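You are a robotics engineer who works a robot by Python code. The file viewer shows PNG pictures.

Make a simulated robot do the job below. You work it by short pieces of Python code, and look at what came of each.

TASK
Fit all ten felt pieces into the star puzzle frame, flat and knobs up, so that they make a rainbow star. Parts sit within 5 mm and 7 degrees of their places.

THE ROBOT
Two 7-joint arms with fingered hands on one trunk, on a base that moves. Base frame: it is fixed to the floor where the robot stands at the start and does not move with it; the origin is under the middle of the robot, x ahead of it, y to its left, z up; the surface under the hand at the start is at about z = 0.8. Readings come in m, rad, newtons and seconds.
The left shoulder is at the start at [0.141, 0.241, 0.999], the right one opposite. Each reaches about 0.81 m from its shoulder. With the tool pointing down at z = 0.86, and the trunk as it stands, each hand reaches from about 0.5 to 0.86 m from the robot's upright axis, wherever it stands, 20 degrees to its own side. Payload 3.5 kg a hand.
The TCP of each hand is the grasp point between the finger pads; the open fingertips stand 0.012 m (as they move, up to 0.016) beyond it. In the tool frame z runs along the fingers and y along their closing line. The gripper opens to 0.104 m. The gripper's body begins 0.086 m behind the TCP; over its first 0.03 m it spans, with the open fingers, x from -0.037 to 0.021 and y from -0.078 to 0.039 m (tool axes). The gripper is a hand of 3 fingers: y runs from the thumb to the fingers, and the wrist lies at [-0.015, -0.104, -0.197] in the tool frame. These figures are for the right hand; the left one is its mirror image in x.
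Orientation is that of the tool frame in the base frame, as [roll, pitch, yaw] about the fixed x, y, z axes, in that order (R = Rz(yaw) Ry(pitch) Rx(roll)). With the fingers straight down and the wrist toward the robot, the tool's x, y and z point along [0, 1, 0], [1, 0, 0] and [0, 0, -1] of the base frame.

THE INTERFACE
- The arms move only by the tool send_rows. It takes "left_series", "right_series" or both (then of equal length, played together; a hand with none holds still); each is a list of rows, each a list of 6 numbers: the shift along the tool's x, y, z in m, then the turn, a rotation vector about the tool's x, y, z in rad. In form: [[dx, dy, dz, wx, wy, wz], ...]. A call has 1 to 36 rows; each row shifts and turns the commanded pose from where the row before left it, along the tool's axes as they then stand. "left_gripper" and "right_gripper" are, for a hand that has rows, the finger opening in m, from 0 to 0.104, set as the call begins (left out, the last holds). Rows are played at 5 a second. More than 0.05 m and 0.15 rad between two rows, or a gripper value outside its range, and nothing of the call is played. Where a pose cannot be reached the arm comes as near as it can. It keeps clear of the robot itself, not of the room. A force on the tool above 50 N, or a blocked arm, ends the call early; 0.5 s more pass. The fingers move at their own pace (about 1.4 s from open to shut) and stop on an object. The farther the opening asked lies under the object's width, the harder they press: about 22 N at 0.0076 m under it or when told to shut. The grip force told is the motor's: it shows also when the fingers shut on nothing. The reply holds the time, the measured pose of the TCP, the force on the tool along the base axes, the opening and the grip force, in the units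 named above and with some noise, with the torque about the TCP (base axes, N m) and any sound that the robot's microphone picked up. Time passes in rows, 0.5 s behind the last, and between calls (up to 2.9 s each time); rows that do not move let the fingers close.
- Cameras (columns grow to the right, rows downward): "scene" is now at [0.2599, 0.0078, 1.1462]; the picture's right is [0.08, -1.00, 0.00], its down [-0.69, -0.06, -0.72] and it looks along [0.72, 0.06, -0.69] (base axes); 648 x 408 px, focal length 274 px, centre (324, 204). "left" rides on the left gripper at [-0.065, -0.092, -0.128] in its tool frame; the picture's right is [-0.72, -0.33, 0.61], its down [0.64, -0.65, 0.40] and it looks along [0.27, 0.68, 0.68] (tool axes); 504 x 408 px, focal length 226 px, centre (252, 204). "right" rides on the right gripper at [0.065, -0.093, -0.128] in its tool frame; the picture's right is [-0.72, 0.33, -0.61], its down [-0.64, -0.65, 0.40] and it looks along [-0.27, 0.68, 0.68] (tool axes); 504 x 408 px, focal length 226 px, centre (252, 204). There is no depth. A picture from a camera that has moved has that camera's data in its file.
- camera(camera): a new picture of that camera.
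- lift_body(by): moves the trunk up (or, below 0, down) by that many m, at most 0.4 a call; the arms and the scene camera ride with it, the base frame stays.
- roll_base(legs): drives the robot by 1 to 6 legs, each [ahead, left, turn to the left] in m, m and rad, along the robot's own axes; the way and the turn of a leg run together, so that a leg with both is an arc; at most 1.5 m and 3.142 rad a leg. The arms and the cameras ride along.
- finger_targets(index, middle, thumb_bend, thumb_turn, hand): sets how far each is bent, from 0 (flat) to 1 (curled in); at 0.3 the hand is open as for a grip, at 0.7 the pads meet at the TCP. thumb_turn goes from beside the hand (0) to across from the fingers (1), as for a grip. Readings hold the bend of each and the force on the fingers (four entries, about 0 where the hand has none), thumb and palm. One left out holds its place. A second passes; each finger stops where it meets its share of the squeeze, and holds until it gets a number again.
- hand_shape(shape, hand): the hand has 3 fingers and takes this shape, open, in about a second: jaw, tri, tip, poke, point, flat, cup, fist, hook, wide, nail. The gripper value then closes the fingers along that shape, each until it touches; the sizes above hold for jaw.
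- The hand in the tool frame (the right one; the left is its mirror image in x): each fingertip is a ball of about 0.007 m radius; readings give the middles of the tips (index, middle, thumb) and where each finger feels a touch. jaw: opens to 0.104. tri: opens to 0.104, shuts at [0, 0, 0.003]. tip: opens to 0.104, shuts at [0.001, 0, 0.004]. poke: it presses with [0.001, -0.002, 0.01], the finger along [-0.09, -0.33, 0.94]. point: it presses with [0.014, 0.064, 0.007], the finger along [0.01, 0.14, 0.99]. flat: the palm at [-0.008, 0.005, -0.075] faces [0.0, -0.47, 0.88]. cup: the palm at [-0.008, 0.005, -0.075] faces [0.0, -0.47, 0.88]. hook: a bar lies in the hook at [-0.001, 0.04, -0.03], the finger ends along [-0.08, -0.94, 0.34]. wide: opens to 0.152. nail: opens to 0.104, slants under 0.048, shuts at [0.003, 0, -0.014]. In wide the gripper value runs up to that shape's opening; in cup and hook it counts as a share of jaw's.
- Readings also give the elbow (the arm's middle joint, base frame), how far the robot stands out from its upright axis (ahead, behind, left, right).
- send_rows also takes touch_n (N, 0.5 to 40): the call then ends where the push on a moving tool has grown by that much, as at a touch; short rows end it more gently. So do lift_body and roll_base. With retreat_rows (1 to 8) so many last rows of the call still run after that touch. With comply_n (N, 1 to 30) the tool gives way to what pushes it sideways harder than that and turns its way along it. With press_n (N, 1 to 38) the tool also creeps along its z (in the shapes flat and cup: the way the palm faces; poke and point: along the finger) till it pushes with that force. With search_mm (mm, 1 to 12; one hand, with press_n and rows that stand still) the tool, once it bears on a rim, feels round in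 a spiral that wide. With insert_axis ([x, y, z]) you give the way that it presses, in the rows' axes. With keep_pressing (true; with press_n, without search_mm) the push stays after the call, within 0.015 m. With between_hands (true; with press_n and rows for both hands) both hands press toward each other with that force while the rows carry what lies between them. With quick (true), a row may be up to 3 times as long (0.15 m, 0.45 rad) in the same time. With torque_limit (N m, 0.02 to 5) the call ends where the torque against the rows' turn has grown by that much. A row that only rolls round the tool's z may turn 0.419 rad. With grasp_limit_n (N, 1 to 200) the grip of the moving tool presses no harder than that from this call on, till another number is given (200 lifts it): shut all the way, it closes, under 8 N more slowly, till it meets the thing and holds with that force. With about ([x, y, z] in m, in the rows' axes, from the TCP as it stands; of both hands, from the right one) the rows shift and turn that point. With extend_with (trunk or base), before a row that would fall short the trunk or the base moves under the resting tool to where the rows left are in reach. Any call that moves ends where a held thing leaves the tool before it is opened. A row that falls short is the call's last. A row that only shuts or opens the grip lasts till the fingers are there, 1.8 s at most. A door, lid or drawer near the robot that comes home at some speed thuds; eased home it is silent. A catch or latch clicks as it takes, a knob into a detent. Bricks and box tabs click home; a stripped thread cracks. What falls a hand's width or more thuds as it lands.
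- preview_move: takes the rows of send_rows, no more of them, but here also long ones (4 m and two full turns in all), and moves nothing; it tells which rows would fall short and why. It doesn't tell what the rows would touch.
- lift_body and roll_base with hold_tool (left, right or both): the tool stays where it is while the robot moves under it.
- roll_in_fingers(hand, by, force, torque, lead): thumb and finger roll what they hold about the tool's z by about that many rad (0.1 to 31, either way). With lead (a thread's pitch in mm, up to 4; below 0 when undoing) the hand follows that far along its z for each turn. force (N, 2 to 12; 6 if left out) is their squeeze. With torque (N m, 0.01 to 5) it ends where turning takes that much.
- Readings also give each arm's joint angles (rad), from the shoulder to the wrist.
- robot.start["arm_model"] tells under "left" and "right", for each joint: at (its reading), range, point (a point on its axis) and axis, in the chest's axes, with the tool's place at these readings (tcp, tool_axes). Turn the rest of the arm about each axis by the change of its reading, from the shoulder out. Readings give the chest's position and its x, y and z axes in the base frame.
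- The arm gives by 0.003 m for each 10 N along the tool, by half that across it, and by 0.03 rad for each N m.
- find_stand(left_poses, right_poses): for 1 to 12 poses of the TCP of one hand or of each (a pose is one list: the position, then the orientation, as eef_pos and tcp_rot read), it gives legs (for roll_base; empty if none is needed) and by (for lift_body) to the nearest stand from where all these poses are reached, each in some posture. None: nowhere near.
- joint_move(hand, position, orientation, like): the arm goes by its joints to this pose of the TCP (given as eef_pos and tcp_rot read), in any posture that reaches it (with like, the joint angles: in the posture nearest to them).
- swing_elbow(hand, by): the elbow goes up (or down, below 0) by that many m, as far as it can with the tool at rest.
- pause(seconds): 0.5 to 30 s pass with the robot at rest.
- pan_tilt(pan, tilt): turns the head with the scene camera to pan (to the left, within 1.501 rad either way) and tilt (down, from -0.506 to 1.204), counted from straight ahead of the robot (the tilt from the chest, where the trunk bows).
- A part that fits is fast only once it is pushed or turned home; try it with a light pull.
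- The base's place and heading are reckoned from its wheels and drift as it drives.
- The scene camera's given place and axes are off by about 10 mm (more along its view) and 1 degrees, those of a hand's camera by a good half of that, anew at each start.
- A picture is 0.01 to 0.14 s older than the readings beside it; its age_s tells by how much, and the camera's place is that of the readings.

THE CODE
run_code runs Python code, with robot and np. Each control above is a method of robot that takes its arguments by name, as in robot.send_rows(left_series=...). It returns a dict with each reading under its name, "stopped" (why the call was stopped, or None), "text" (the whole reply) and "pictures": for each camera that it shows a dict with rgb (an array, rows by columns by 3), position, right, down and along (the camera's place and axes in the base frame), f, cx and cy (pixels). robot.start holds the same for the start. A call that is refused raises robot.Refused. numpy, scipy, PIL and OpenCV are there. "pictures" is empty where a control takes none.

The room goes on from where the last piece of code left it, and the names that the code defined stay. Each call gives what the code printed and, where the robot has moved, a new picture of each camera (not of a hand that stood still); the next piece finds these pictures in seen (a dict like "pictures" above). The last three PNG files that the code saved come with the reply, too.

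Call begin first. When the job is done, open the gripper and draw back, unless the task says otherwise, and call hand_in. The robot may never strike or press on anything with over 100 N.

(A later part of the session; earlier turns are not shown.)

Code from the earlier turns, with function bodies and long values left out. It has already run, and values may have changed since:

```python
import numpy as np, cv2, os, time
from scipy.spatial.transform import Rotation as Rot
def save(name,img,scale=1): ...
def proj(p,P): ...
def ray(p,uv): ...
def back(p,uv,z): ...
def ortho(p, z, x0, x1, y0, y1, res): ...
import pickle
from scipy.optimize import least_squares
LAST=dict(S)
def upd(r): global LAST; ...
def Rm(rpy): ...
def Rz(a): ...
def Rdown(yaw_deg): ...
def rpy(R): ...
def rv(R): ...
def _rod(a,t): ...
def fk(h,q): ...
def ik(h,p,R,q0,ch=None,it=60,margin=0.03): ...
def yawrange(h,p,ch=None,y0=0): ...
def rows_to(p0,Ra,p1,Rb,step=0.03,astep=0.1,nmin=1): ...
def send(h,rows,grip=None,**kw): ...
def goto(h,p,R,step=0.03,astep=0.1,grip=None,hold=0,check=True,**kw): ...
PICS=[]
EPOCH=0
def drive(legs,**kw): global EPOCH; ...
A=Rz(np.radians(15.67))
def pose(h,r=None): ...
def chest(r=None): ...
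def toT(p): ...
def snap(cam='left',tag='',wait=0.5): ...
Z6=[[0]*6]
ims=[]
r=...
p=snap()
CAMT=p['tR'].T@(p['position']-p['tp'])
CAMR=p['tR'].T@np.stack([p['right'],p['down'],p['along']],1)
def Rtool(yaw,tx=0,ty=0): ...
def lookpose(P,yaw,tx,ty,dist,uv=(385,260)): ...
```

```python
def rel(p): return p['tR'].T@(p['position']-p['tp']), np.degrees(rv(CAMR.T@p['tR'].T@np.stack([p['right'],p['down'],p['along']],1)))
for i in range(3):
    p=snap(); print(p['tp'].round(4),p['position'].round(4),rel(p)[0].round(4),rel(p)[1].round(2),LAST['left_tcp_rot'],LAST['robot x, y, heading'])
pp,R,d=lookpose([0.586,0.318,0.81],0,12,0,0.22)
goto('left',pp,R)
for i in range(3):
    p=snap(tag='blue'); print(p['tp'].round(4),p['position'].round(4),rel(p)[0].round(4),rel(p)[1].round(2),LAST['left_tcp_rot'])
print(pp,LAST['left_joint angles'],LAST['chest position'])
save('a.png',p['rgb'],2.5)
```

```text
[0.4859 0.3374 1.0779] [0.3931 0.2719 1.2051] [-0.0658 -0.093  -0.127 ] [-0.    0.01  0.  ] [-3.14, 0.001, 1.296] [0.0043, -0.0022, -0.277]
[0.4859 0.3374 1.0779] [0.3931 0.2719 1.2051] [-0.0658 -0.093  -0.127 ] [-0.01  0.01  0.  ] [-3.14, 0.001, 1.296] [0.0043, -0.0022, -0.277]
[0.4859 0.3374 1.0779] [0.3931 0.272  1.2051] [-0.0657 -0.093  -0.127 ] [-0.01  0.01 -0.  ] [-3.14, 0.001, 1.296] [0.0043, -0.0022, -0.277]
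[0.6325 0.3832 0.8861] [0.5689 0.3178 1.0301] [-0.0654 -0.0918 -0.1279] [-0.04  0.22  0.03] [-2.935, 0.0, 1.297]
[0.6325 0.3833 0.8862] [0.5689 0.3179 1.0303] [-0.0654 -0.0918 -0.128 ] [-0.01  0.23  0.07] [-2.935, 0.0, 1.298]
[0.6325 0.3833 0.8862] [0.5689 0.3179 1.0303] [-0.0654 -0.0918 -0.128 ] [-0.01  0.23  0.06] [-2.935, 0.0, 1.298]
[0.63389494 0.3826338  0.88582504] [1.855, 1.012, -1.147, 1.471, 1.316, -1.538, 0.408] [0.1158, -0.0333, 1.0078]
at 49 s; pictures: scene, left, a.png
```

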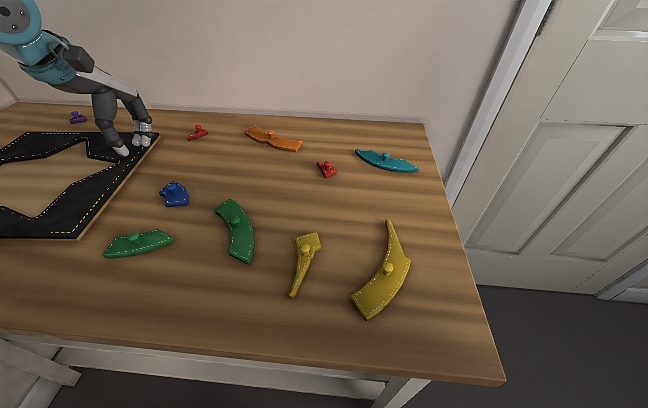

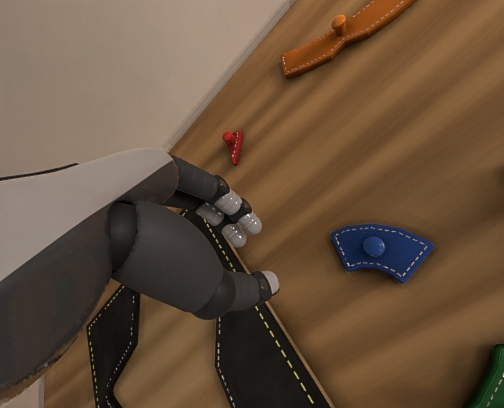

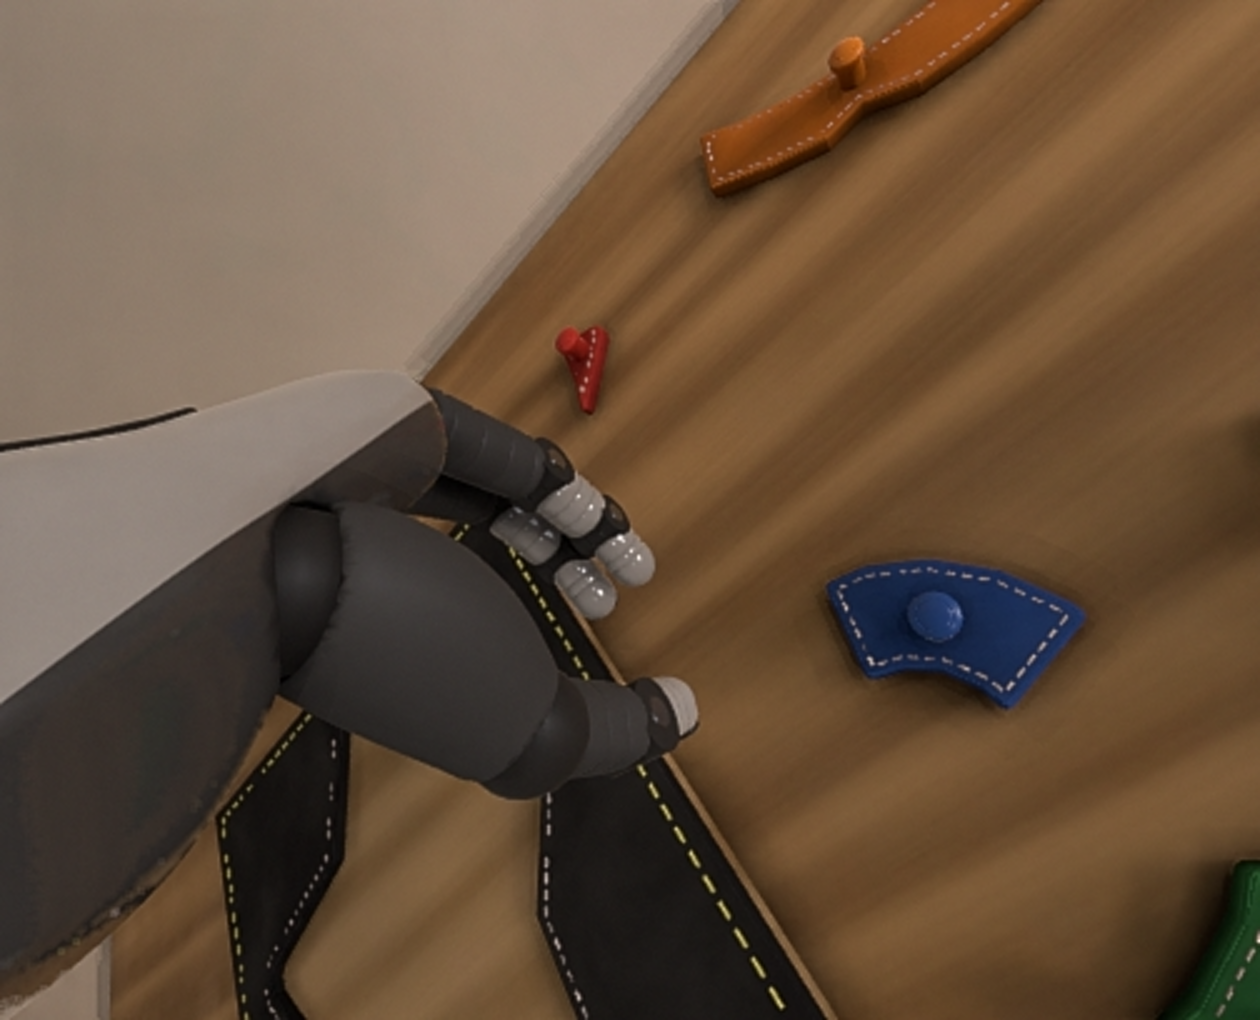

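```python
def preview(h,p,R):
    p0,Ra=pose(h); rows=rows_to(p0,Ra,p,R,0.05,0.15)
    if len(rows)>36: rows=rows_to(p0,Ra,p,R,0.1,0.3)
    return robot.preview_move(**{h+'_series':rows})
pp,R,d=lookpose([0.477,0.319,0.81],0,12,0,0.21)
print(preview('left',pp,R))
pp,R,d=lookpose([0.725,-0.069,0.81],-30,5,0,0.21)
print(pp,preview('left',pp,R))
```

```text
{'stopped': None, 'text': 'every row is in reach\nleft fingertips at the last pose, as now bent (base frame): [[0.628, 0.213, 0.867], [0.633, 0.23, 0.867], [0.588, 0.233, 0.877]]', 'every row is in reach': '', 'left fingertips at the last pose, as now bent (base frame)': [[0.628, 0.213, 0.867], [0.633, 0.23, 0.867], [0.588, 0.233, 0.877]], 'pictures': {}}
[ 0.79221159 -0.03311268  0.8812921 ] {'stopped': None, 'text': 'left hand would fall short: row 8, 9 (row 8: the arm is stretched; short by 0.026 m and 0.035 rad; no clear posture reaches the last pose from here; it does with the base 0.1 m ahead and 0.0 to the left; it does with the tool turned by [-0.367, -0.367, 0.0] rad about the base axes; with extend_with the robot looks for a place from which the rows are in reach)\nleft fingertips at the last pose, as now bent (base frame): [[0.764, -0.268, 0.873], [0.777, -0.255, 0.873], [0.739, -0.23, 0.878]]', 'left hand would fall short': 'row 8, 9 (row 8: the arm is stretched; short by 0.026 m and 0.035 rad; no clear posture reaches the last pose from here; it does with the base 0.1 m ahead and 0.0 to the left; it does with the tool turned by [-0.367, -0.367, 0.0] rad about the base axes; with extend_with the robot looks for a place from which the rows are in reach)', 'left fingertips at the last pose, as now bent (base frame)': [[0.764, -0.268, 0.873], [0.777, -0.255, 0.873], [0.739, -0.23, 0.878]], 'pictures': {}}
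at 49 s; pictures: scene
```

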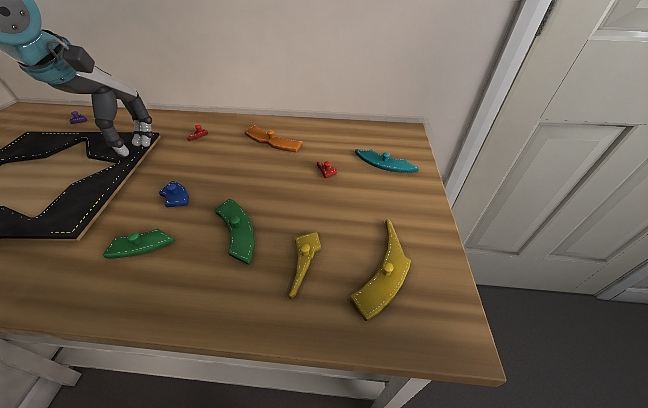

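```python
def reach(h,p,R):
    r=preview(h,p,R); ok='every row is in reach' in r['text']
    return ok,r['text'].split('\n')[0]
def look(P,yaw,tx=12,ty=0,dist=0.21,uv=(385,260),tag=''):
    pp,R,d=lookpose(P,yaw,tx,ty,dist,uv)
    if pp[2]<0.862: pp=pp-d*(0.862-pp[2])/(-d[2])
    ok,t=reach('left',pp,R)
    if not ok: print('skip',tag,yaw,t[:160]); return None
    r=goto('left',pp,R)
    p=snap(tag=tag); print(p['id'],tag,yaw,p['tp'].round(3),rel(p)[0].round(4),rel(p)[1].round(2),LAST['stands out'])
    return p
def sheet(ps,name,cols=3,scale=1):
    ims=[]
    for p in ps:
        im=(p['rgb'] if isinstance(p,dict) else p).copy()
        if isinstance(p,dict): cv2.putText(im,f"{p['id']} {p['tag']}",(5,20),0,0.6,(255,255,255),1)
        ims.append(im)
    while len(ims)%cols: ims.append(np.zeros_like(ims[0]))
    save(name,np.vstack([np.hstack(ims[i:i+cols]) for i in range(0,len(ims),cols)]),scale)
POS=dict(green1=(0.477,0.319),blue=(0.586,0.318),green2=(0.517,0.174),yellow1=(0.481,0.061),yellow2=(0.462,-0.059),red2=(0.683,0.044),teal=(0.725,-0.069),orange=(0.779,0.185),red1=(0.788,0.358),purple=(0.827,0.686))
n0=len(PICS)
for nm,yaw,tx in[('blue',50,12),('blue',90,5),('blue',0,12),('blue',-50,12),('blue',-90,5),('green1',-60,12),('green1',0,12),('green2',0,12),('green2',-50,10),('yellow1',-40,12),('yellow2',-40,12),('yellow2',-80,8)]:
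    look([*POS[nm],0.81],yaw,tx,tag=nm,dist=0.2)
sheet(PICS[n0:],'a.png',4)
```

```text
10 blue 50 [0.569 0.398 0.865] [-0.0659 -0.0913 -0.1294] [-0.02  0.34 -0.06] [0.621, 0.24, 0.573, 0.601]
11 blue 90 [0.522 0.36  0.872] [-0.0635 -0.0908 -0.1288] [-0.1   0.18  0.16] [0.604, 0.24, 0.549, 0.601]
12 blue 0 [0.635 0.381 0.866] [-0.0638 -0.0937 -0.1288] [-0.01  0.24  0.02] [0.7, 0.24, 0.552, 0.601]
13 blue -50 [0.667 0.322 0.864] [-0.0645 -0.0921 -0.1283] [-0.02  0.17  0.12] [0.722, 0.24, 0.501, 0.601]
goto residual [0.0002 0.0028 0.0018] 0.007 ['time_s: 62.9', "left joints allow a turn about the tool's z of: [0.349, -3.84]"]
14 blue -90 [0.651 0.279 0.873] [-0.0642 -0.0922 -0.1285] [0.09 0.2  0.2 ] [0.71, 0.24, 0.467, 0.601]
15 green1 -60 [0.557 0.308 0.865] [-0.0641 -0.0921 -0.1292] [-0.08  0.24  0.13] [0.606, 0.24, 0.565, 0.601]
16 green1 0 [0.527 0.384 0.866] [-0.0661 -0.0934 -0.1287] [-0.15  0.22  0.06] [0.592, 0.24, 0.595, 0.601]
17 green2 0 [0.566 0.238 0.866] [-0.0656 -0.0939 -0.1286] [0.09 0.05 0.19] [0.632, 0.24, 0.536, 0.601]
18 green2 -50 [0.596 0.179 0.867] [-0.0647 -0.0926 -0.1288] [-0.    0.18  0.1 ] [0.651, 0.24, 0.502, 0.601]
19 yellow1 -40 [0.561 0.077 0.866] [-0.0639 -0.093  -0.1286] [ 0.04  0.   -0.  ] [0.623, 0.24, 0.443, 0.601]
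20 yellow2 -40 [ 0.541 -0.039  0.868] [-0.0654 -0.0916 -0.1271] [-0.07  0.11  0.17] [0.601, 0.24, 0.337, 0.601]
21 yellow2 -80 [ 0.534 -0.092  0.868] [-0.0646 -0.0928 -0.1276] [-0.03  0.1  -0.1 ] [0.583, 0.24, 0.307, 0.601]
at 80 s; pictures: scene, left
```

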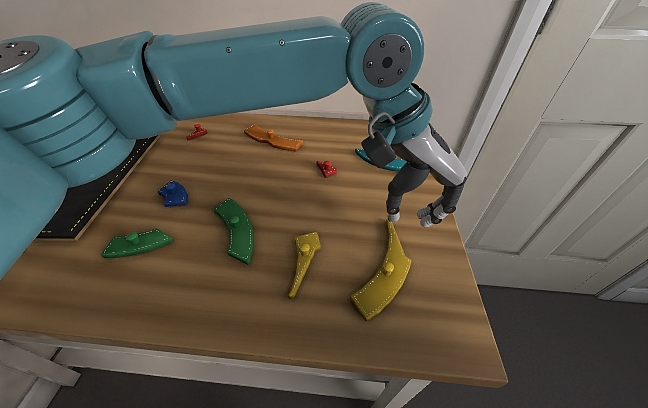

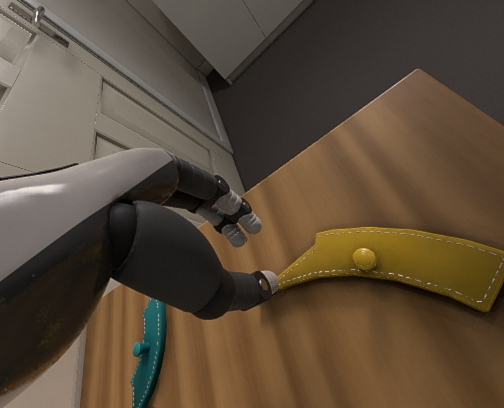

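```python
print(A@np.array(LAST['left_elbow']),LAST['left_joint angles'], os.listdir('.'), os.path.getsize('a.png'))
sheet(PICS[10:16],'a.png',3); sheet(PICS[16:22],'b.png',3)
```

```text
[0.44167706 0.24635143 1.0484    ] [2.072, 0.119, -1.513, 1.435, 1.747, -1.159, -0.075] ['now.json', '.link', '.new', 'a.png', '.mark', '.shown', 'printed.txt', 'pics', 'b.png'] 2872570
at 80 s; pictures: a.png, b.png
```

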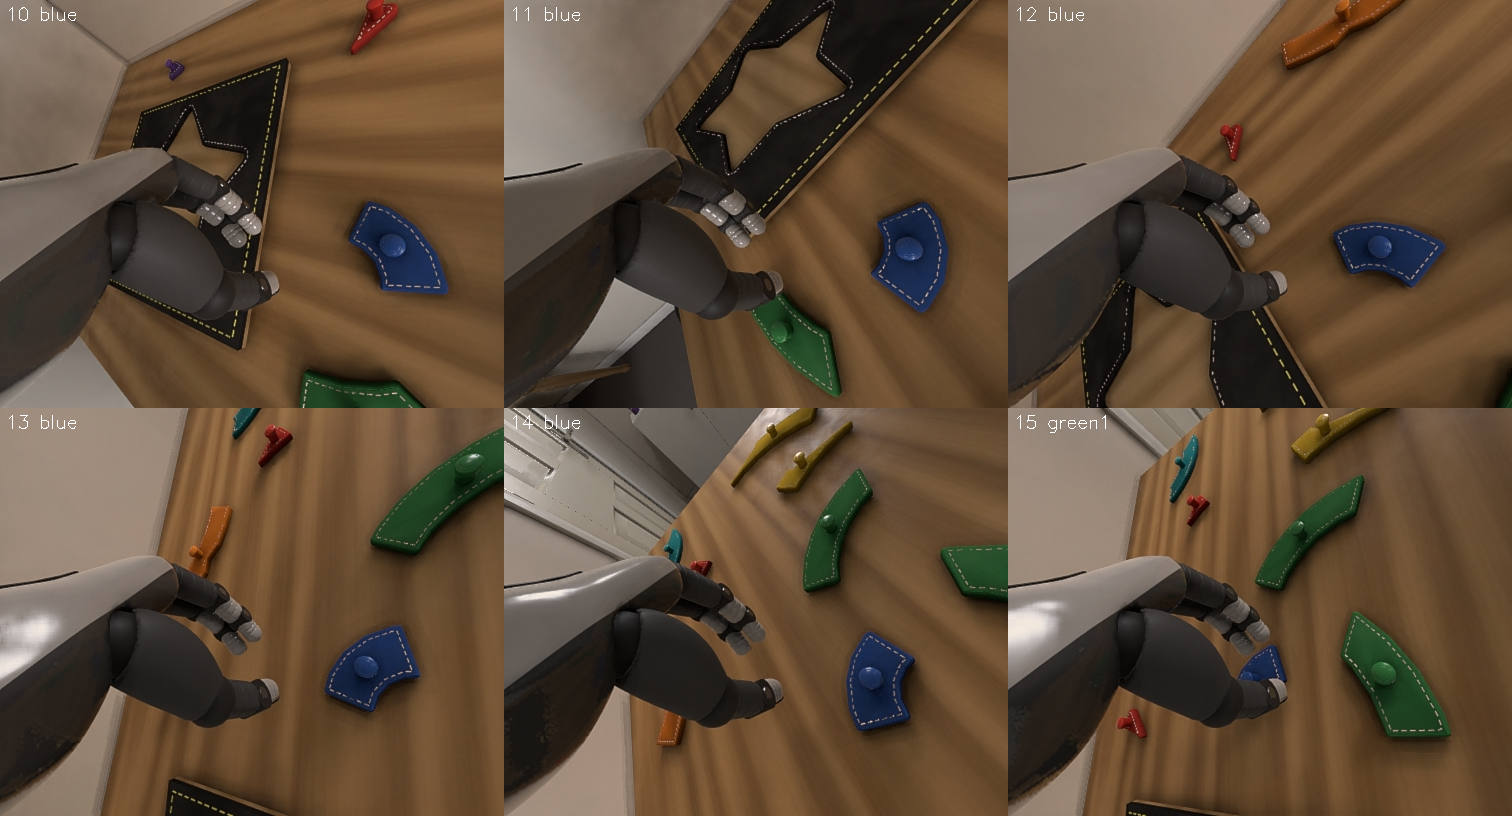

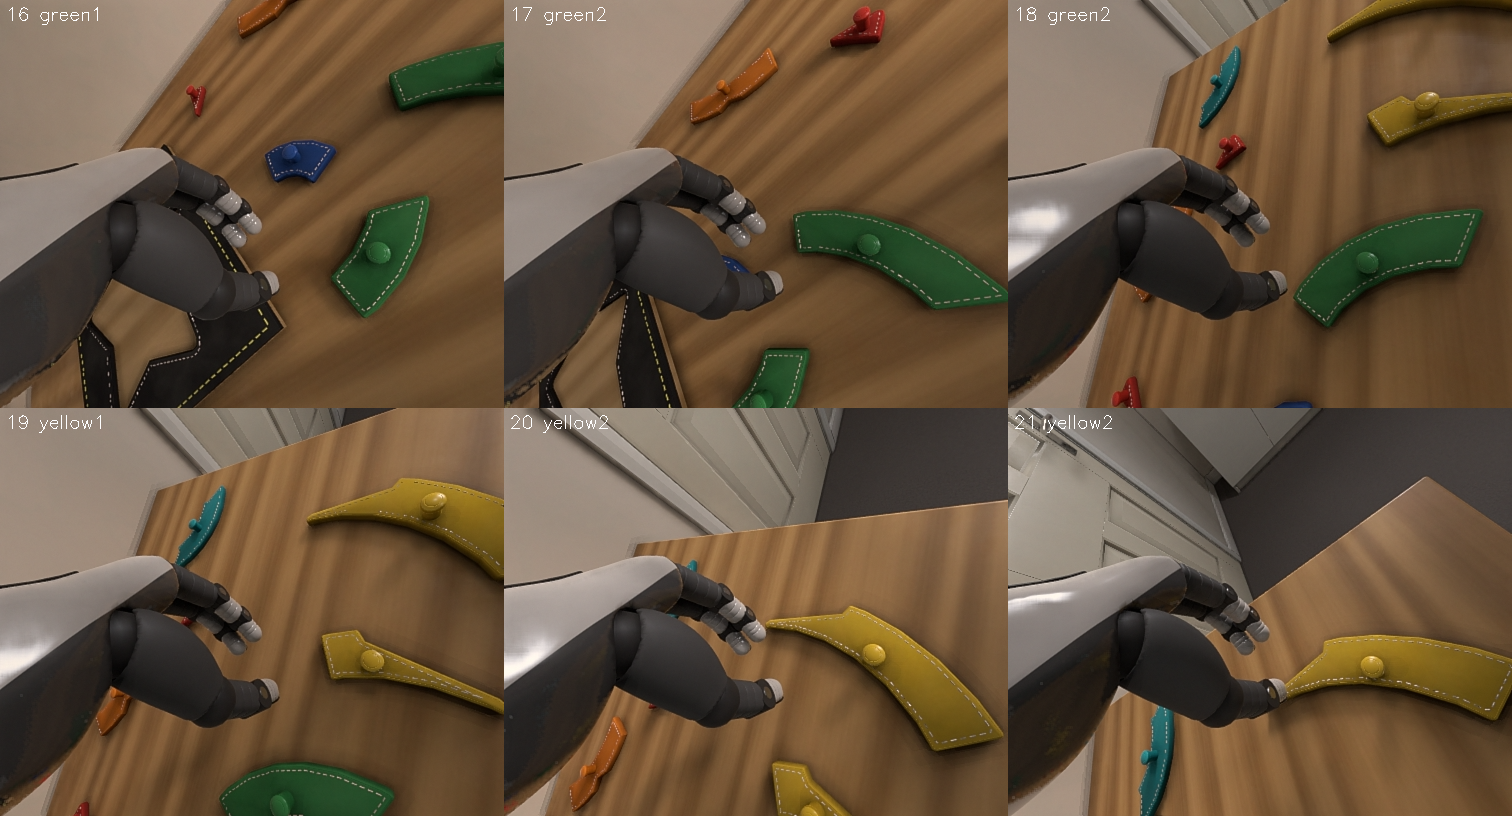

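```python
def lookat(pp,R,tag=''):
    pp=np.array(pp,float)
    ok,t=reach('left',pp,R)
    if not ok: print('skip',tag,t[:160]); return None
    r=goto('left',pp,R)
    p=snap(tag=tag); print(p['id'],tag,p['tp'].round(3),LAST['stands out'],'elbow',(A@np.array(LAST['left_elbow'])).round(2))
    return p
n0=len(PICS)
look([0.47,0.06,0.81],-85,10,tag='yellow1',dist=0.21)
look([0.47,0.06,0.81],0,12,tag='yellow1',dist=0.21)
look([*POS['red2'],0.81],0,10,tag='red2',dist=0.2)
lookat([0.73,-0.01,0.865],Rtool(0,0),'teal')
lookat([0.72,-0.02,0.865],Rtool(-25,0),'teal')
lookat([0.765,0.245,0.865],Rtool(20,3),'orange')
lookat([0.765,0.20,0.865],Rtool(-25,3),'orange')
lookat([0.75,0.25,0.865],Rtool(55,3),'orange')
lookat([0.755,0.41,0.865],Rtool(30,3),'red1')
sheet(PICS[n0:],'a.png',3)
```

```text
22 yellow1 -85 [0.539 0.02  0.876] [-0.0655 -0.0938 -0.13  ] [-0.    0.25  0.04] [0.595, 0.24, 0.4, 0.601]
23 yellow1 0 [0.519 0.124 0.877] [-0.0652 -0.092  -0.1284] [-0.07  0.19  0.12] [0.585, 0.24, 0.47, 0.6]
24 red2 0 [0.729 0.108 0.866] [-0.0642 -0.093  -0.1297] [-0.11  0.15  0.25] [0.794, 0.24, 0.358, 0.6]
25 teal [ 0.73  -0.011  0.865] [0.789, 0.24, 0.296, 0.601] elbow [0.44 0.21 1.06]
26 teal [ 0.721 -0.019  0.866] [0.783, 0.24, 0.308, 0.601] elbow [0.44 0.24 1.05]
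goto residual [-0.     -0.0012 -0.0028] 0.006 ['time_s: 94.5', "left joints allow a turn about the tool's z of: [1.047, -0.698]"]
27 orange [0.765 0.244 0.863] [0.821, 0.24, 0.418, 0.6] elbow [0.42 0.35 1.05]
28 orange [0.764 0.2   0.866] [0.827, 0.24, 0.409, 0.6] elbow [0.42 0.35 1.03]
29 orange [0.749 0.25  0.863] [0.794, 0.24, 0.376, 0.601] elbow [0.43 0.3  1.06]
30 red1 [0.754 0.409 0.866] [0.807, 0.24, 0.475, 0.601] elbow [0.39 0.41 1.05]
at 104 s; pictures: scene, left, a.png
```

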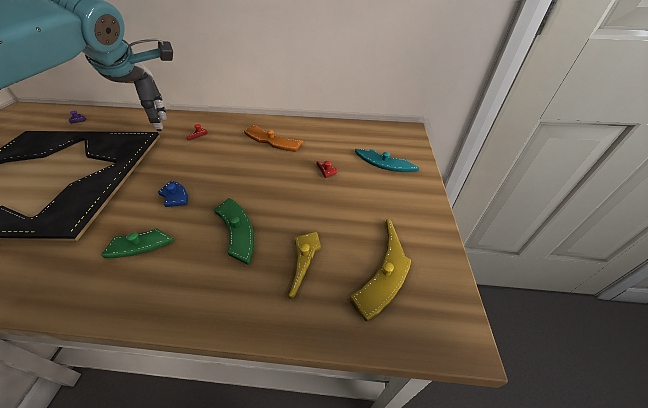

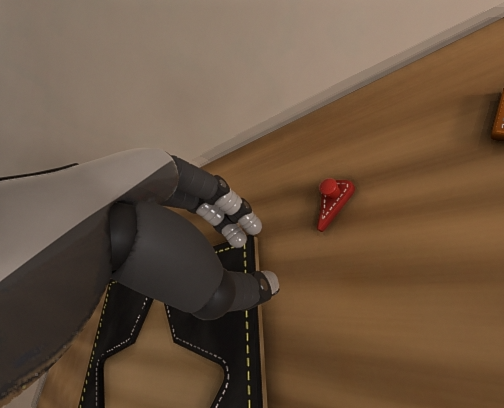

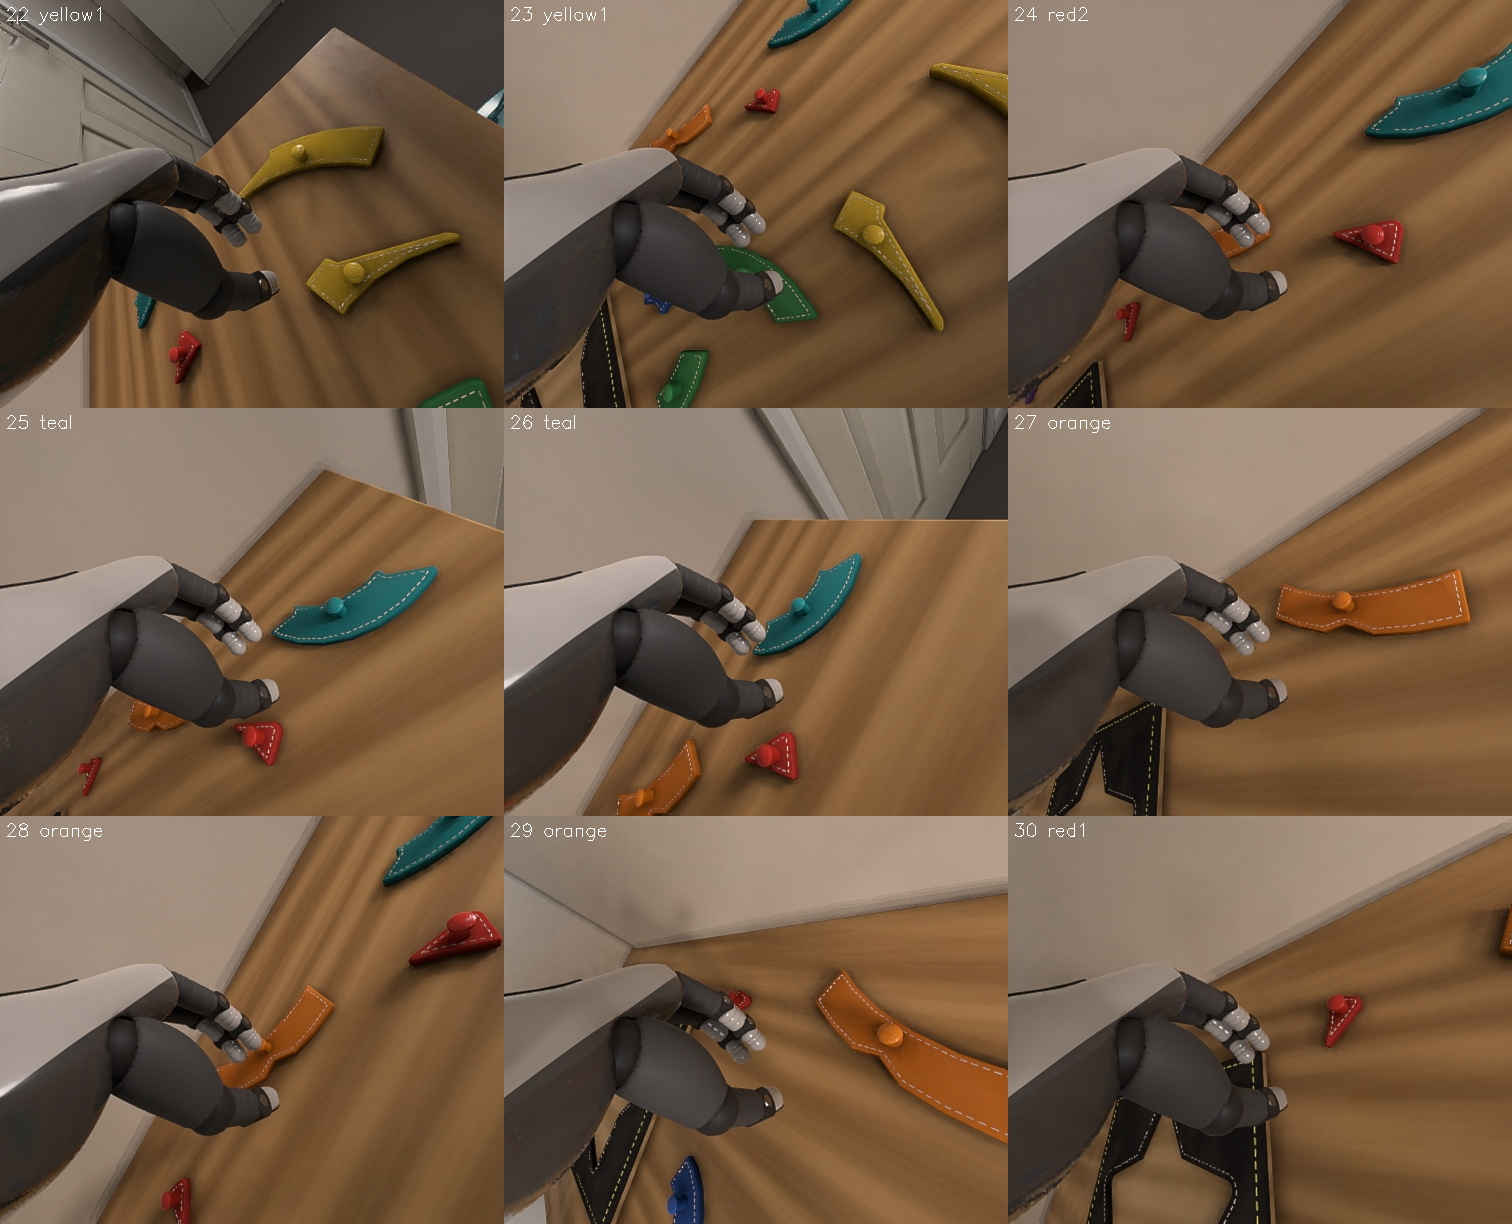

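```python
n0=len(PICS)
lookat([0.735,0.42,0.865],Rtool(60,3),'red1')
for yaw,tx,dist,P in[(60,8,0.30,(0.615,0.57)),(30,8,0.32,(0.60,0.57)),(0,8,0.32,(0.58,0.55)),(90,5,0.30,(0.615,0.58)),(45,8,0.22,(0.56,0.55)),(45,8,0.22,(0.66,0.54)),(45,8,0.22,(0.6,0.63))]:
    look([*P,0.81],yaw,tx,dist=dist,uv=(375,225),tag='frame')
lookat([0.70,0.62,0.88],Rtool(50,-8),'purple')
sheet(PICS[n0:],'a.png',3)
```

```text
31 red1 [0.737 0.42  0.866] [0.778, 0.24, 0.482, 0.601] elbow [0.4  0.39 1.05]
32 frame 60 [0.544 0.607 0.961] [-0.065  -0.0936 -0.1267] [-0.11 -0.11  0.14] [0.587, 0.24, 0.671, 0.601]
33 frame 30 [0.55  0.638 0.979] [-0.0657 -0.0929 -0.1282] [-0.05  0.05  0.18] [0.604, 0.24, 0.684, 0.601]
34 frame 0 [0.57  0.632 0.98 ] [-0.0647 -0.092  -0.128 ] [0.11 0.06 0.03] [0.634, 0.24, 0.696, 0.601]
35 frame 90 [0.534 0.568 0.96 ] [-0.0645 -0.0911 -0.1283] [-0.05  0.14  0.13] [0.616, 0.24, 0.632, 0.601]
36 frame 45 [0.515 0.617 0.883] [-0.064  -0.091  -0.1299] [0.09 0.3  0.09] [0.566, 0.24, 0.675, 0.601]
37 frame 45 [0.618 0.608 0.882] [-0.0654 -0.0929 -0.1289] [-0.03  0.23 -0.  ] [0.669, 0.24, 0.664, 0.601]
38 frame 45 [0.558 0.696 0.885] [-0.0645 -0.0917 -0.1281] [-0.    0.16  0.21] [0.608, 0.24, 0.753, 0.601]
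39 purple [0.699 0.62  0.88 ] [0.741, 0.24, 0.674, 0.601] elbow [0.33 0.47 1.05]
at 126 s; pictures: scene, left, a.png
```

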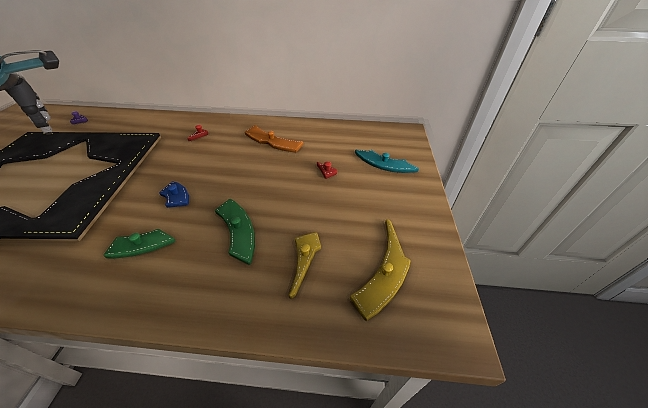

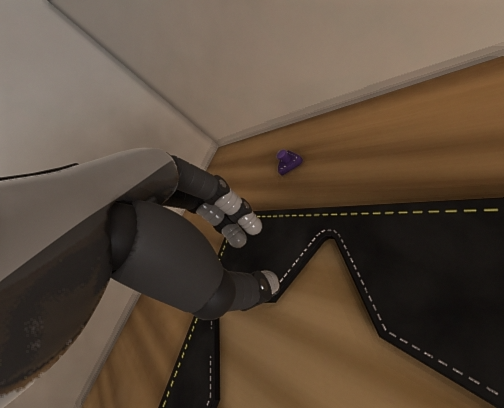

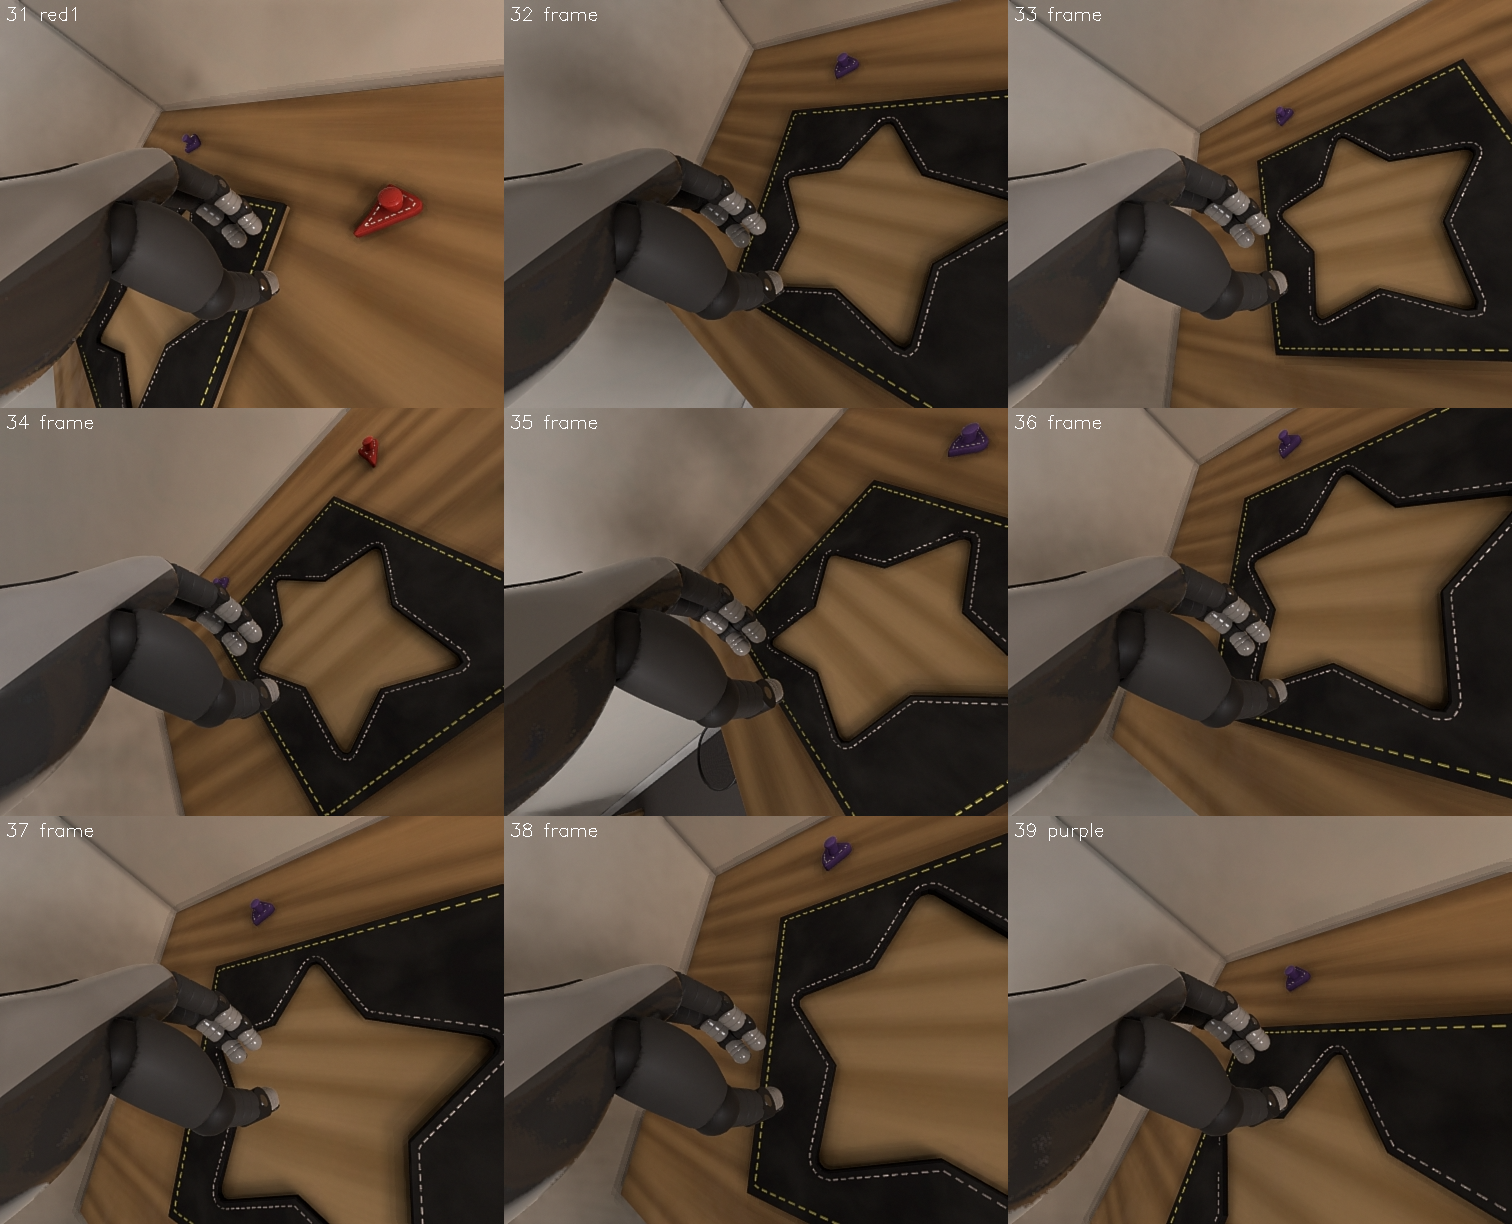

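```python
pickle.dump(PICS,open('pics0.pkl','wb'))
def crop(p,c,z,half,res=0.00025):
    return ortho(p,z,c[0]-half,c[0]+half-1e-9,c[1]-half,c[1]+half-1e-9,res)
ims=[crop(PICS[i],(0.595,0.318),0.81,0.05) for i in (9,10,11,12,13,14,16,29)]
sheet(ims,'a.png',4)
ims=[crop(PICS[i],(0.62,0.59),0.815,0.2,0.001) for i in (32,33,34,35,36,37,38,11)]
sheet(ims,'b.png',4)
```

```text
at 126 s; pictures: a.png, b.png
```

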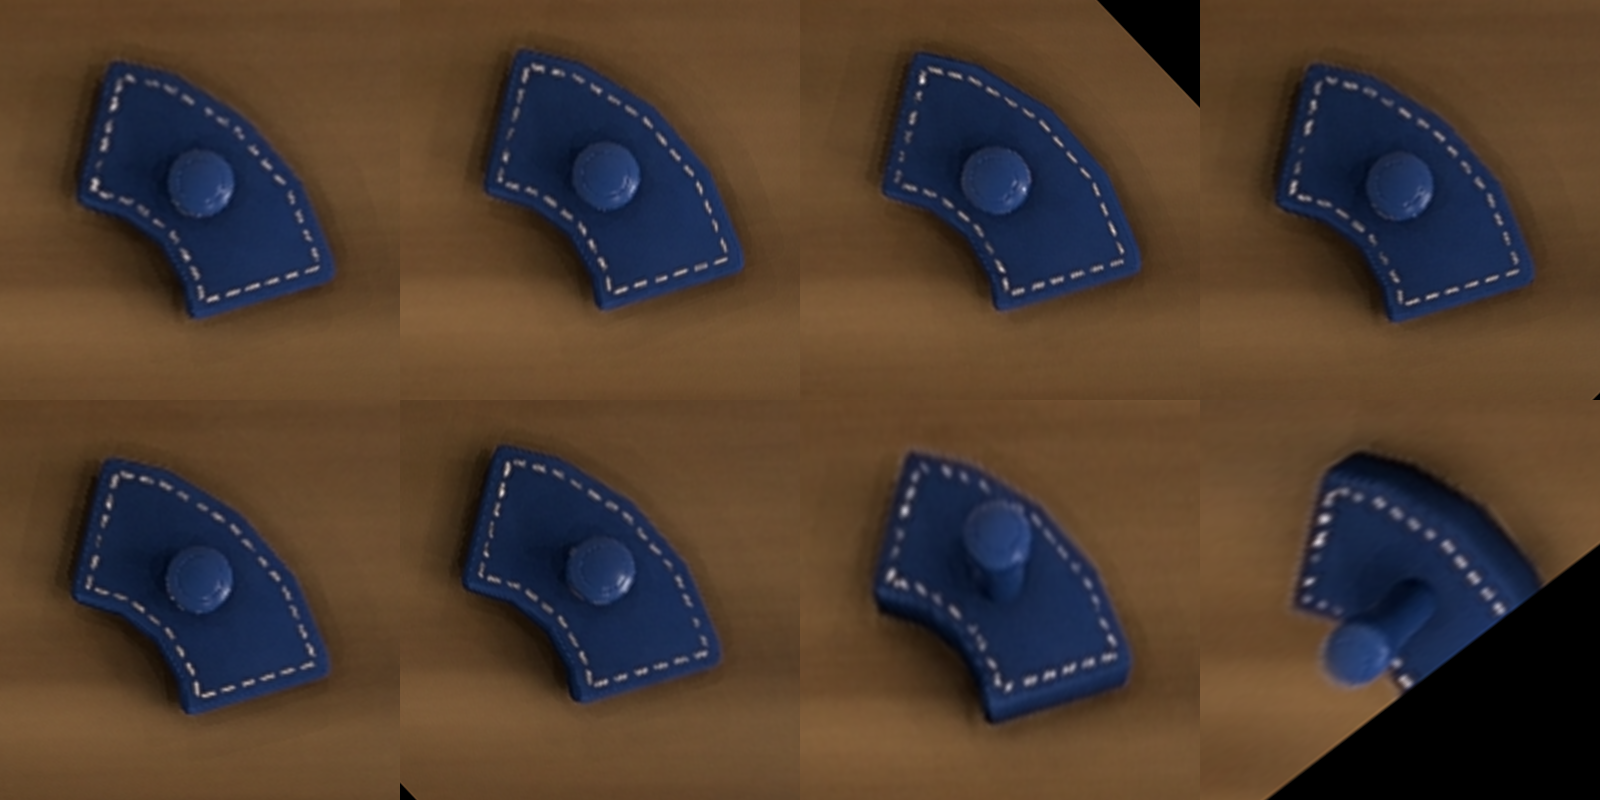

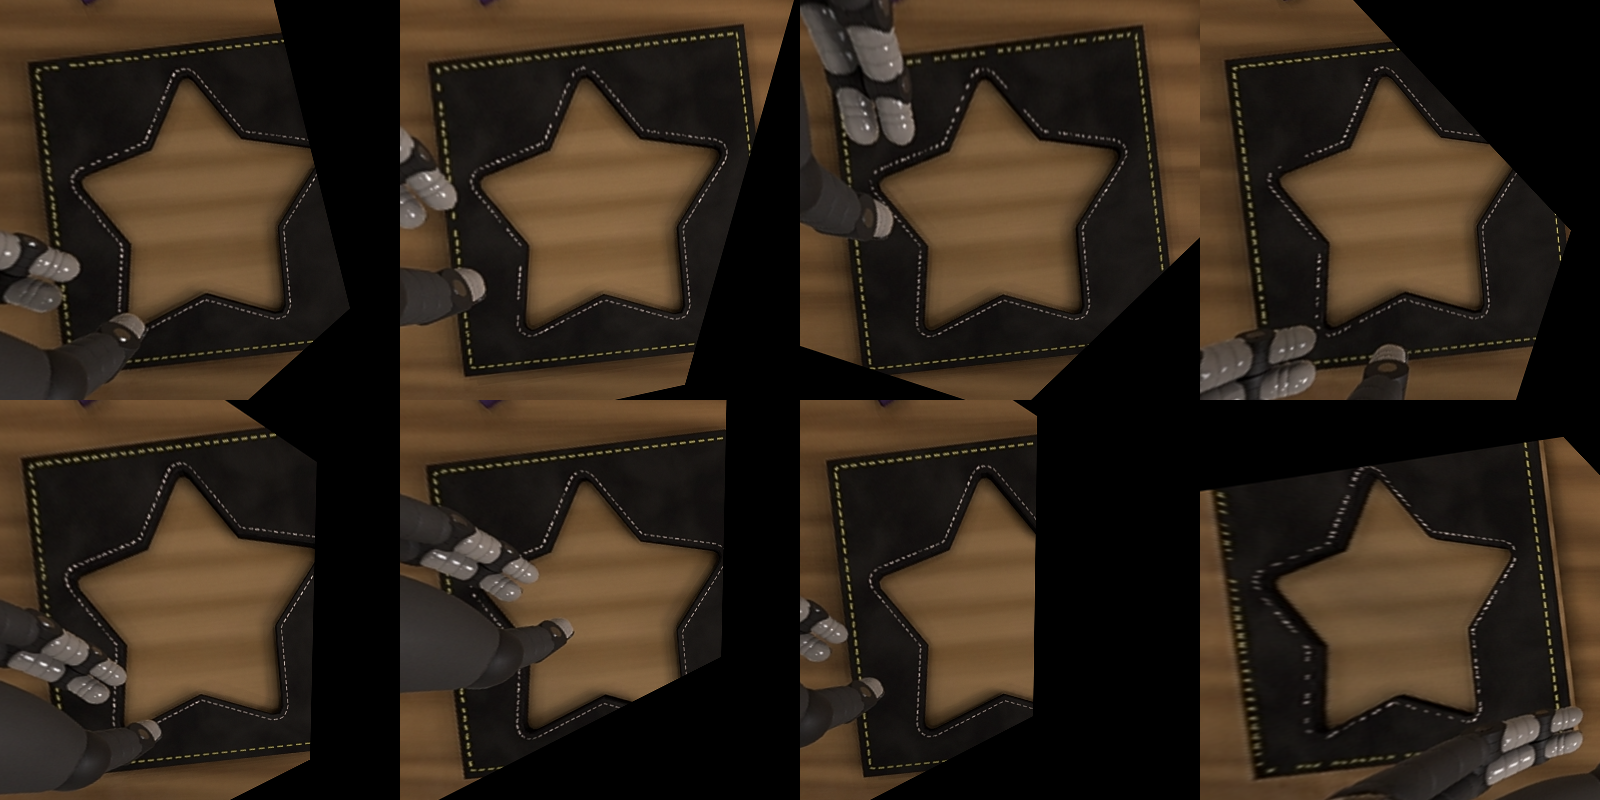

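```python
HM=np.zeros((408,504),np.uint8)
cv2.fillPoly(HM,[np.array([(0,172),(140,143),(175,145),(222,170),(247,193),(267,220),(263,240),(250,252),(275,265),(284,285),(270,306),(232,320),(205,326),(112,292),(62,368),(0,402)])],1)
def stitchmap(p):
    if 'sm' not in p:
        g=p['rgb'].astype(np.float32); g=(g[...,0]+g[...,1]+g[...,2])/3
        th=cv2.morphologyEx(g,cv2.MORPH_TOPHAT,cv2.getStructuringElement(cv2.MORPH_ELLIPSE,(5,5)))
        p['sm']=np.clip(th-6,0,None)
    return p['sm']
def camR(p): return np.stack([p['right'],p['down'],p['along']],1)
def mk(p,pos,R,f=None,cx=None,cy=None):
    q=dict(p); q['position']=pos; q['right'],q['down'],q['along']=R.T
    if f: q['f']=f
    if cx: q['cx']=cx; q['cy']=cy
    return q
def orth1(p,img,c,z,half,res,interp=cv2.INTER_LINEAR,border=0):
    n=int(round(half/res)); k=np.arange(-n,n+1)*res
    X,Y=np.meshgrid(c[0]-k,c[1]-k,indexing='ij')
    P=np.stack([X,Y,np.full_like(X,z)],-1); uv=proj(p,P).astype(np.float32)
    uv[((P-p['position'])@p['along'])<0.01]=-100
    return cv2.remap(img,uv[...,0],uv[...,1],interp,borderValue=border)
def visible(p,P,m=0.012):
    P=np.array(P); Q=P+np.array([[0,0,0],[m,m,0],[m,-m,0],[-m,m,0],[-m,-m,0]])
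    if ((Q-p['position'])@p['along']).min()<0.03: return False
    uv=proj(p,Q)
    if uv[:,0].min()<2 or uv[:,0].max()>501 or uv[:,1].min()<2 or uv[:,1].max()>405: return False
    return not HM[uv[:,1].astype(int),uv[:,0].astype(int)].any()
def quality(p,P):
    J=np.stack([proj(p,np.array(P)+d)-proj(p,np.array(P)) for d in([1e-3,0,0],[0,1e-3,0])],1)
    return np.linalg.svd(J)[1][-1]   # px per mm in the worst direction
def peak(C):
    i,j=np.unravel_index(C.argmax(),C.shape)
    if i in(0,C.shape[0]-1) or j in(0,C.shape[1]-1): return None
    di=(C[i-1,j]-C[i+1,j])/(2*(C[i-1,j]-2*C[i,j]+C[i+1,j])); dj=(C[i,j-1]-C[i,j+1])/(2*(C[i,j-1]-2*C[i,j]+C[i,j+1]))
    return i+di-(C.shape[0]-1)/2,j+dj-(C.shape[1]-1)/2,C[i,j]
def match(views,anch,half,srch,res=0.0004,blur=0.0007,qmin=0.55,cmin=0.6):
    obs=[]
    for ai,P in enumerate(anch):
        vs=[(quality(v,P),k) for k,v in enumerate(views) if visible(v,P,half)]
        vs=sorted([x for x in vs if x[0]>qmin],reverse=True)
        if len(vs)<2: continue
        ref=views[vs[0][1]]
        T=cv2.GaussianBlur(orth1(ref,stitchmap(ref),P,P[2],half,res),(0,0),blur/res)
        o=[(ai,vs[0][1],*proj(ref,P))]
        for _,k in vs[1:]:
            v=views[k]; I=cv2.GaussianBlur(orth1(v,stitchmap(v),P,P[2],half+srch,res),(0,0),blur/res)
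            pk=peak(cv2.matchTemplate(I,T,cv2.TM_CCOEFF_NORMED))
            if pk and pk[2]>cmin: o.append((ai,k,*proj(v,np.array(P)-[pk[0]*res,pk[1]*res,0])))
        if len(o)>1: obs+=o
    return np.array(obs)
VID=[9]+list(range(10,40))
for i in VID: stitchmap(PICS[i])
# anchors from corners of the stitch lines
anch=[];grp=[]
def corners(p,c,z,half,n,md):
    res=0.0005
    I=cv2.GaussianBlur(orth1(p,stitchmap(p)*(1-HM),c,z,half,res),(0,0),4)
    pts=cv2.goodFeaturesToTrack(I,n,0.05,md/res,blockSize=15).reshape(-1,2); N=int(round(half/res))
    return [np.array([c[0]-(y-N)*res,c[1]-(x-N)*res,z]) for x,y in pts]
for nm,i,half,n in[('blue',12,0.05,4),('green1',15,0.06,4),('green2',18,0.09,4),('yellow1',22,0.07,3),('yellow2',20,0.09,4),('red2',24,0.035,2),('teal',25,0.075,4),('orange',27,0.08,5),('red1',31,0.035,2)]:
    for a in corners(PICS[i],POS[nm],0.81,half,n,0.02): anch.append(a);grp.append(0)
for r_,c_ in[(70,184),(133,242),(147,326),(228,285),(315,288),(300,206),(333,124),(248,122),(180,72),(145,147),(69,36),(33,338),(368,71),(335,372),(52,184),(352,220),(220,53),(180,355)]:
    anch.append(np.array([0.82-r_*0.001,0.79-c_*0.001,0.815]));grp.append(1)
anch=np.array(anch);grp=np.array(grp)
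views=[PICS[i] for i in VID]
obs=match(views,anch,0.012,0.008,blur=0.0012)
print(len(anch),len(obs),np.bincount(obs[:,1].astype(int)))
```

```text
50 172 [5 6 6 4 7 9 8 9 6 5 4 5 3 6 7 4 2 3 4 5 4 3 5 9 7 8 7 5 6 7 3]
at 126 s; pictures: none, as the robot has not moved
```

```python
CT0=np.array([-0.0650,-0.0924,-0.1284]); CR0=CAMR@Rot.from_rotvec(np.radians([-0.03,0.17,0.1])).as_matrix()
def nominal(p,mode):
    if mode=='cam':
        U,_,Vt=np.linalg.svd(camR(p)); return p['position'],U@Vt
    return p['tp']+p['tR']@CT0,p['tR']@CR0
def corrected(p,x,mode,dx=None):
    pos,R=nominal(p,mode)
    pos=pos+R@x[:3]; R=R@cv2.Rodrigues(np.array(x[3:6],float))[0]
    if dx is not None: pos=pos+dx[:3]; R=cv2.Rodrigues(np.array(dx[3:6],float))[0]@R
    return mk(p,pos,R,226.4*(1+x[6]),251.5+x[7],203.5+x[8])
def ba(obs,anch,grp,mode,ids,perview=None,intr=False,x0=None):
    na=len(anch); nv=len(ids)
    def unpack(x):
        c=x[:9]; z=x[9:11]; P=np.c_[x[11:11+2*na].reshape(-1,2),z[grp]]
        D=x[11+2*na:].reshape(-1,6) if perview else [None]*nv
        return c,P,D
    ai=obs[:,0].astype(int); vi=obs[:,1].astype(int)
    def res(x):
        c,P,D=unpack(x); out=np.zeros((len(obs),2))
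        for k in range(nv):
            m=vi==k
            if m.any(): out[m]=proj(corrected(PICS[ids[k]],c,mode,D[k]),P[ai[m]])-obs[m,2:4]
        pr=[c[6]*(10 if intr else 1e4),c[7]*(0.1 if intr else 100),c[8]*(0.1 if intr else 100)]
        r=np.r_[out.ravel(),pr,((P[:,:2]-anch[:,:2])*0.1).ravel()]
        if perview: r=np.r_[r,(np.array(D)/np.array([perview[0]]*3+[perview[1]]*3)*0.25).ravel()]
        return r
    x=np.r_[np.zeros(9) if x0 is None else x0,anch[grp==0,2].mean(),anch[grp==1,2].mean(),anch[:,:2].ravel(),np.zeros(6*nv if perview else 0)]
    s=least_squares(res,x,loss='soft_l1',f_scale=0.5,x_scale='jac',max_nfev=25)
    c,P,D=unpack(s.x); e=np.linalg.norm(s.fun[:2*len(obs)].reshape(-1,2),axis=1)
    print(mode,'t',(c[:3]*1000).round(2),'r',np.degrees(c[3:6]).round(3),'intr',c[6:].round(4),'z',s.x[9:11].round(4),'med',np.median(e).round(3),'p90',np.percentile(e,90).round(2))
    return c,P,D,e
t=time.time()
c1,P1,_,e=ba(obs,anch,grp,'cam',VID)
c2,P2,_,e=ba(obs,anch,grp,'tcp',VID)
print(time.time()-t)
```

```text
cam t [ 1.3  -3.16  0.93] r [ 0.156 -0.609  0.817] intr [0.     0.     0.0001] z [0.8153 0.8217] med 0.856 p90 2.28
tcp t [ 4.88 -1.37  6.18] r [ 0.165 -0.727  0.772] intr [-0.     -0.0001 -0.0001] z [0.8094 0.8156] med 0.738 p90 1.88
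10.239242792129517
at 126 s; pictures: none, as the robot has not moved
```

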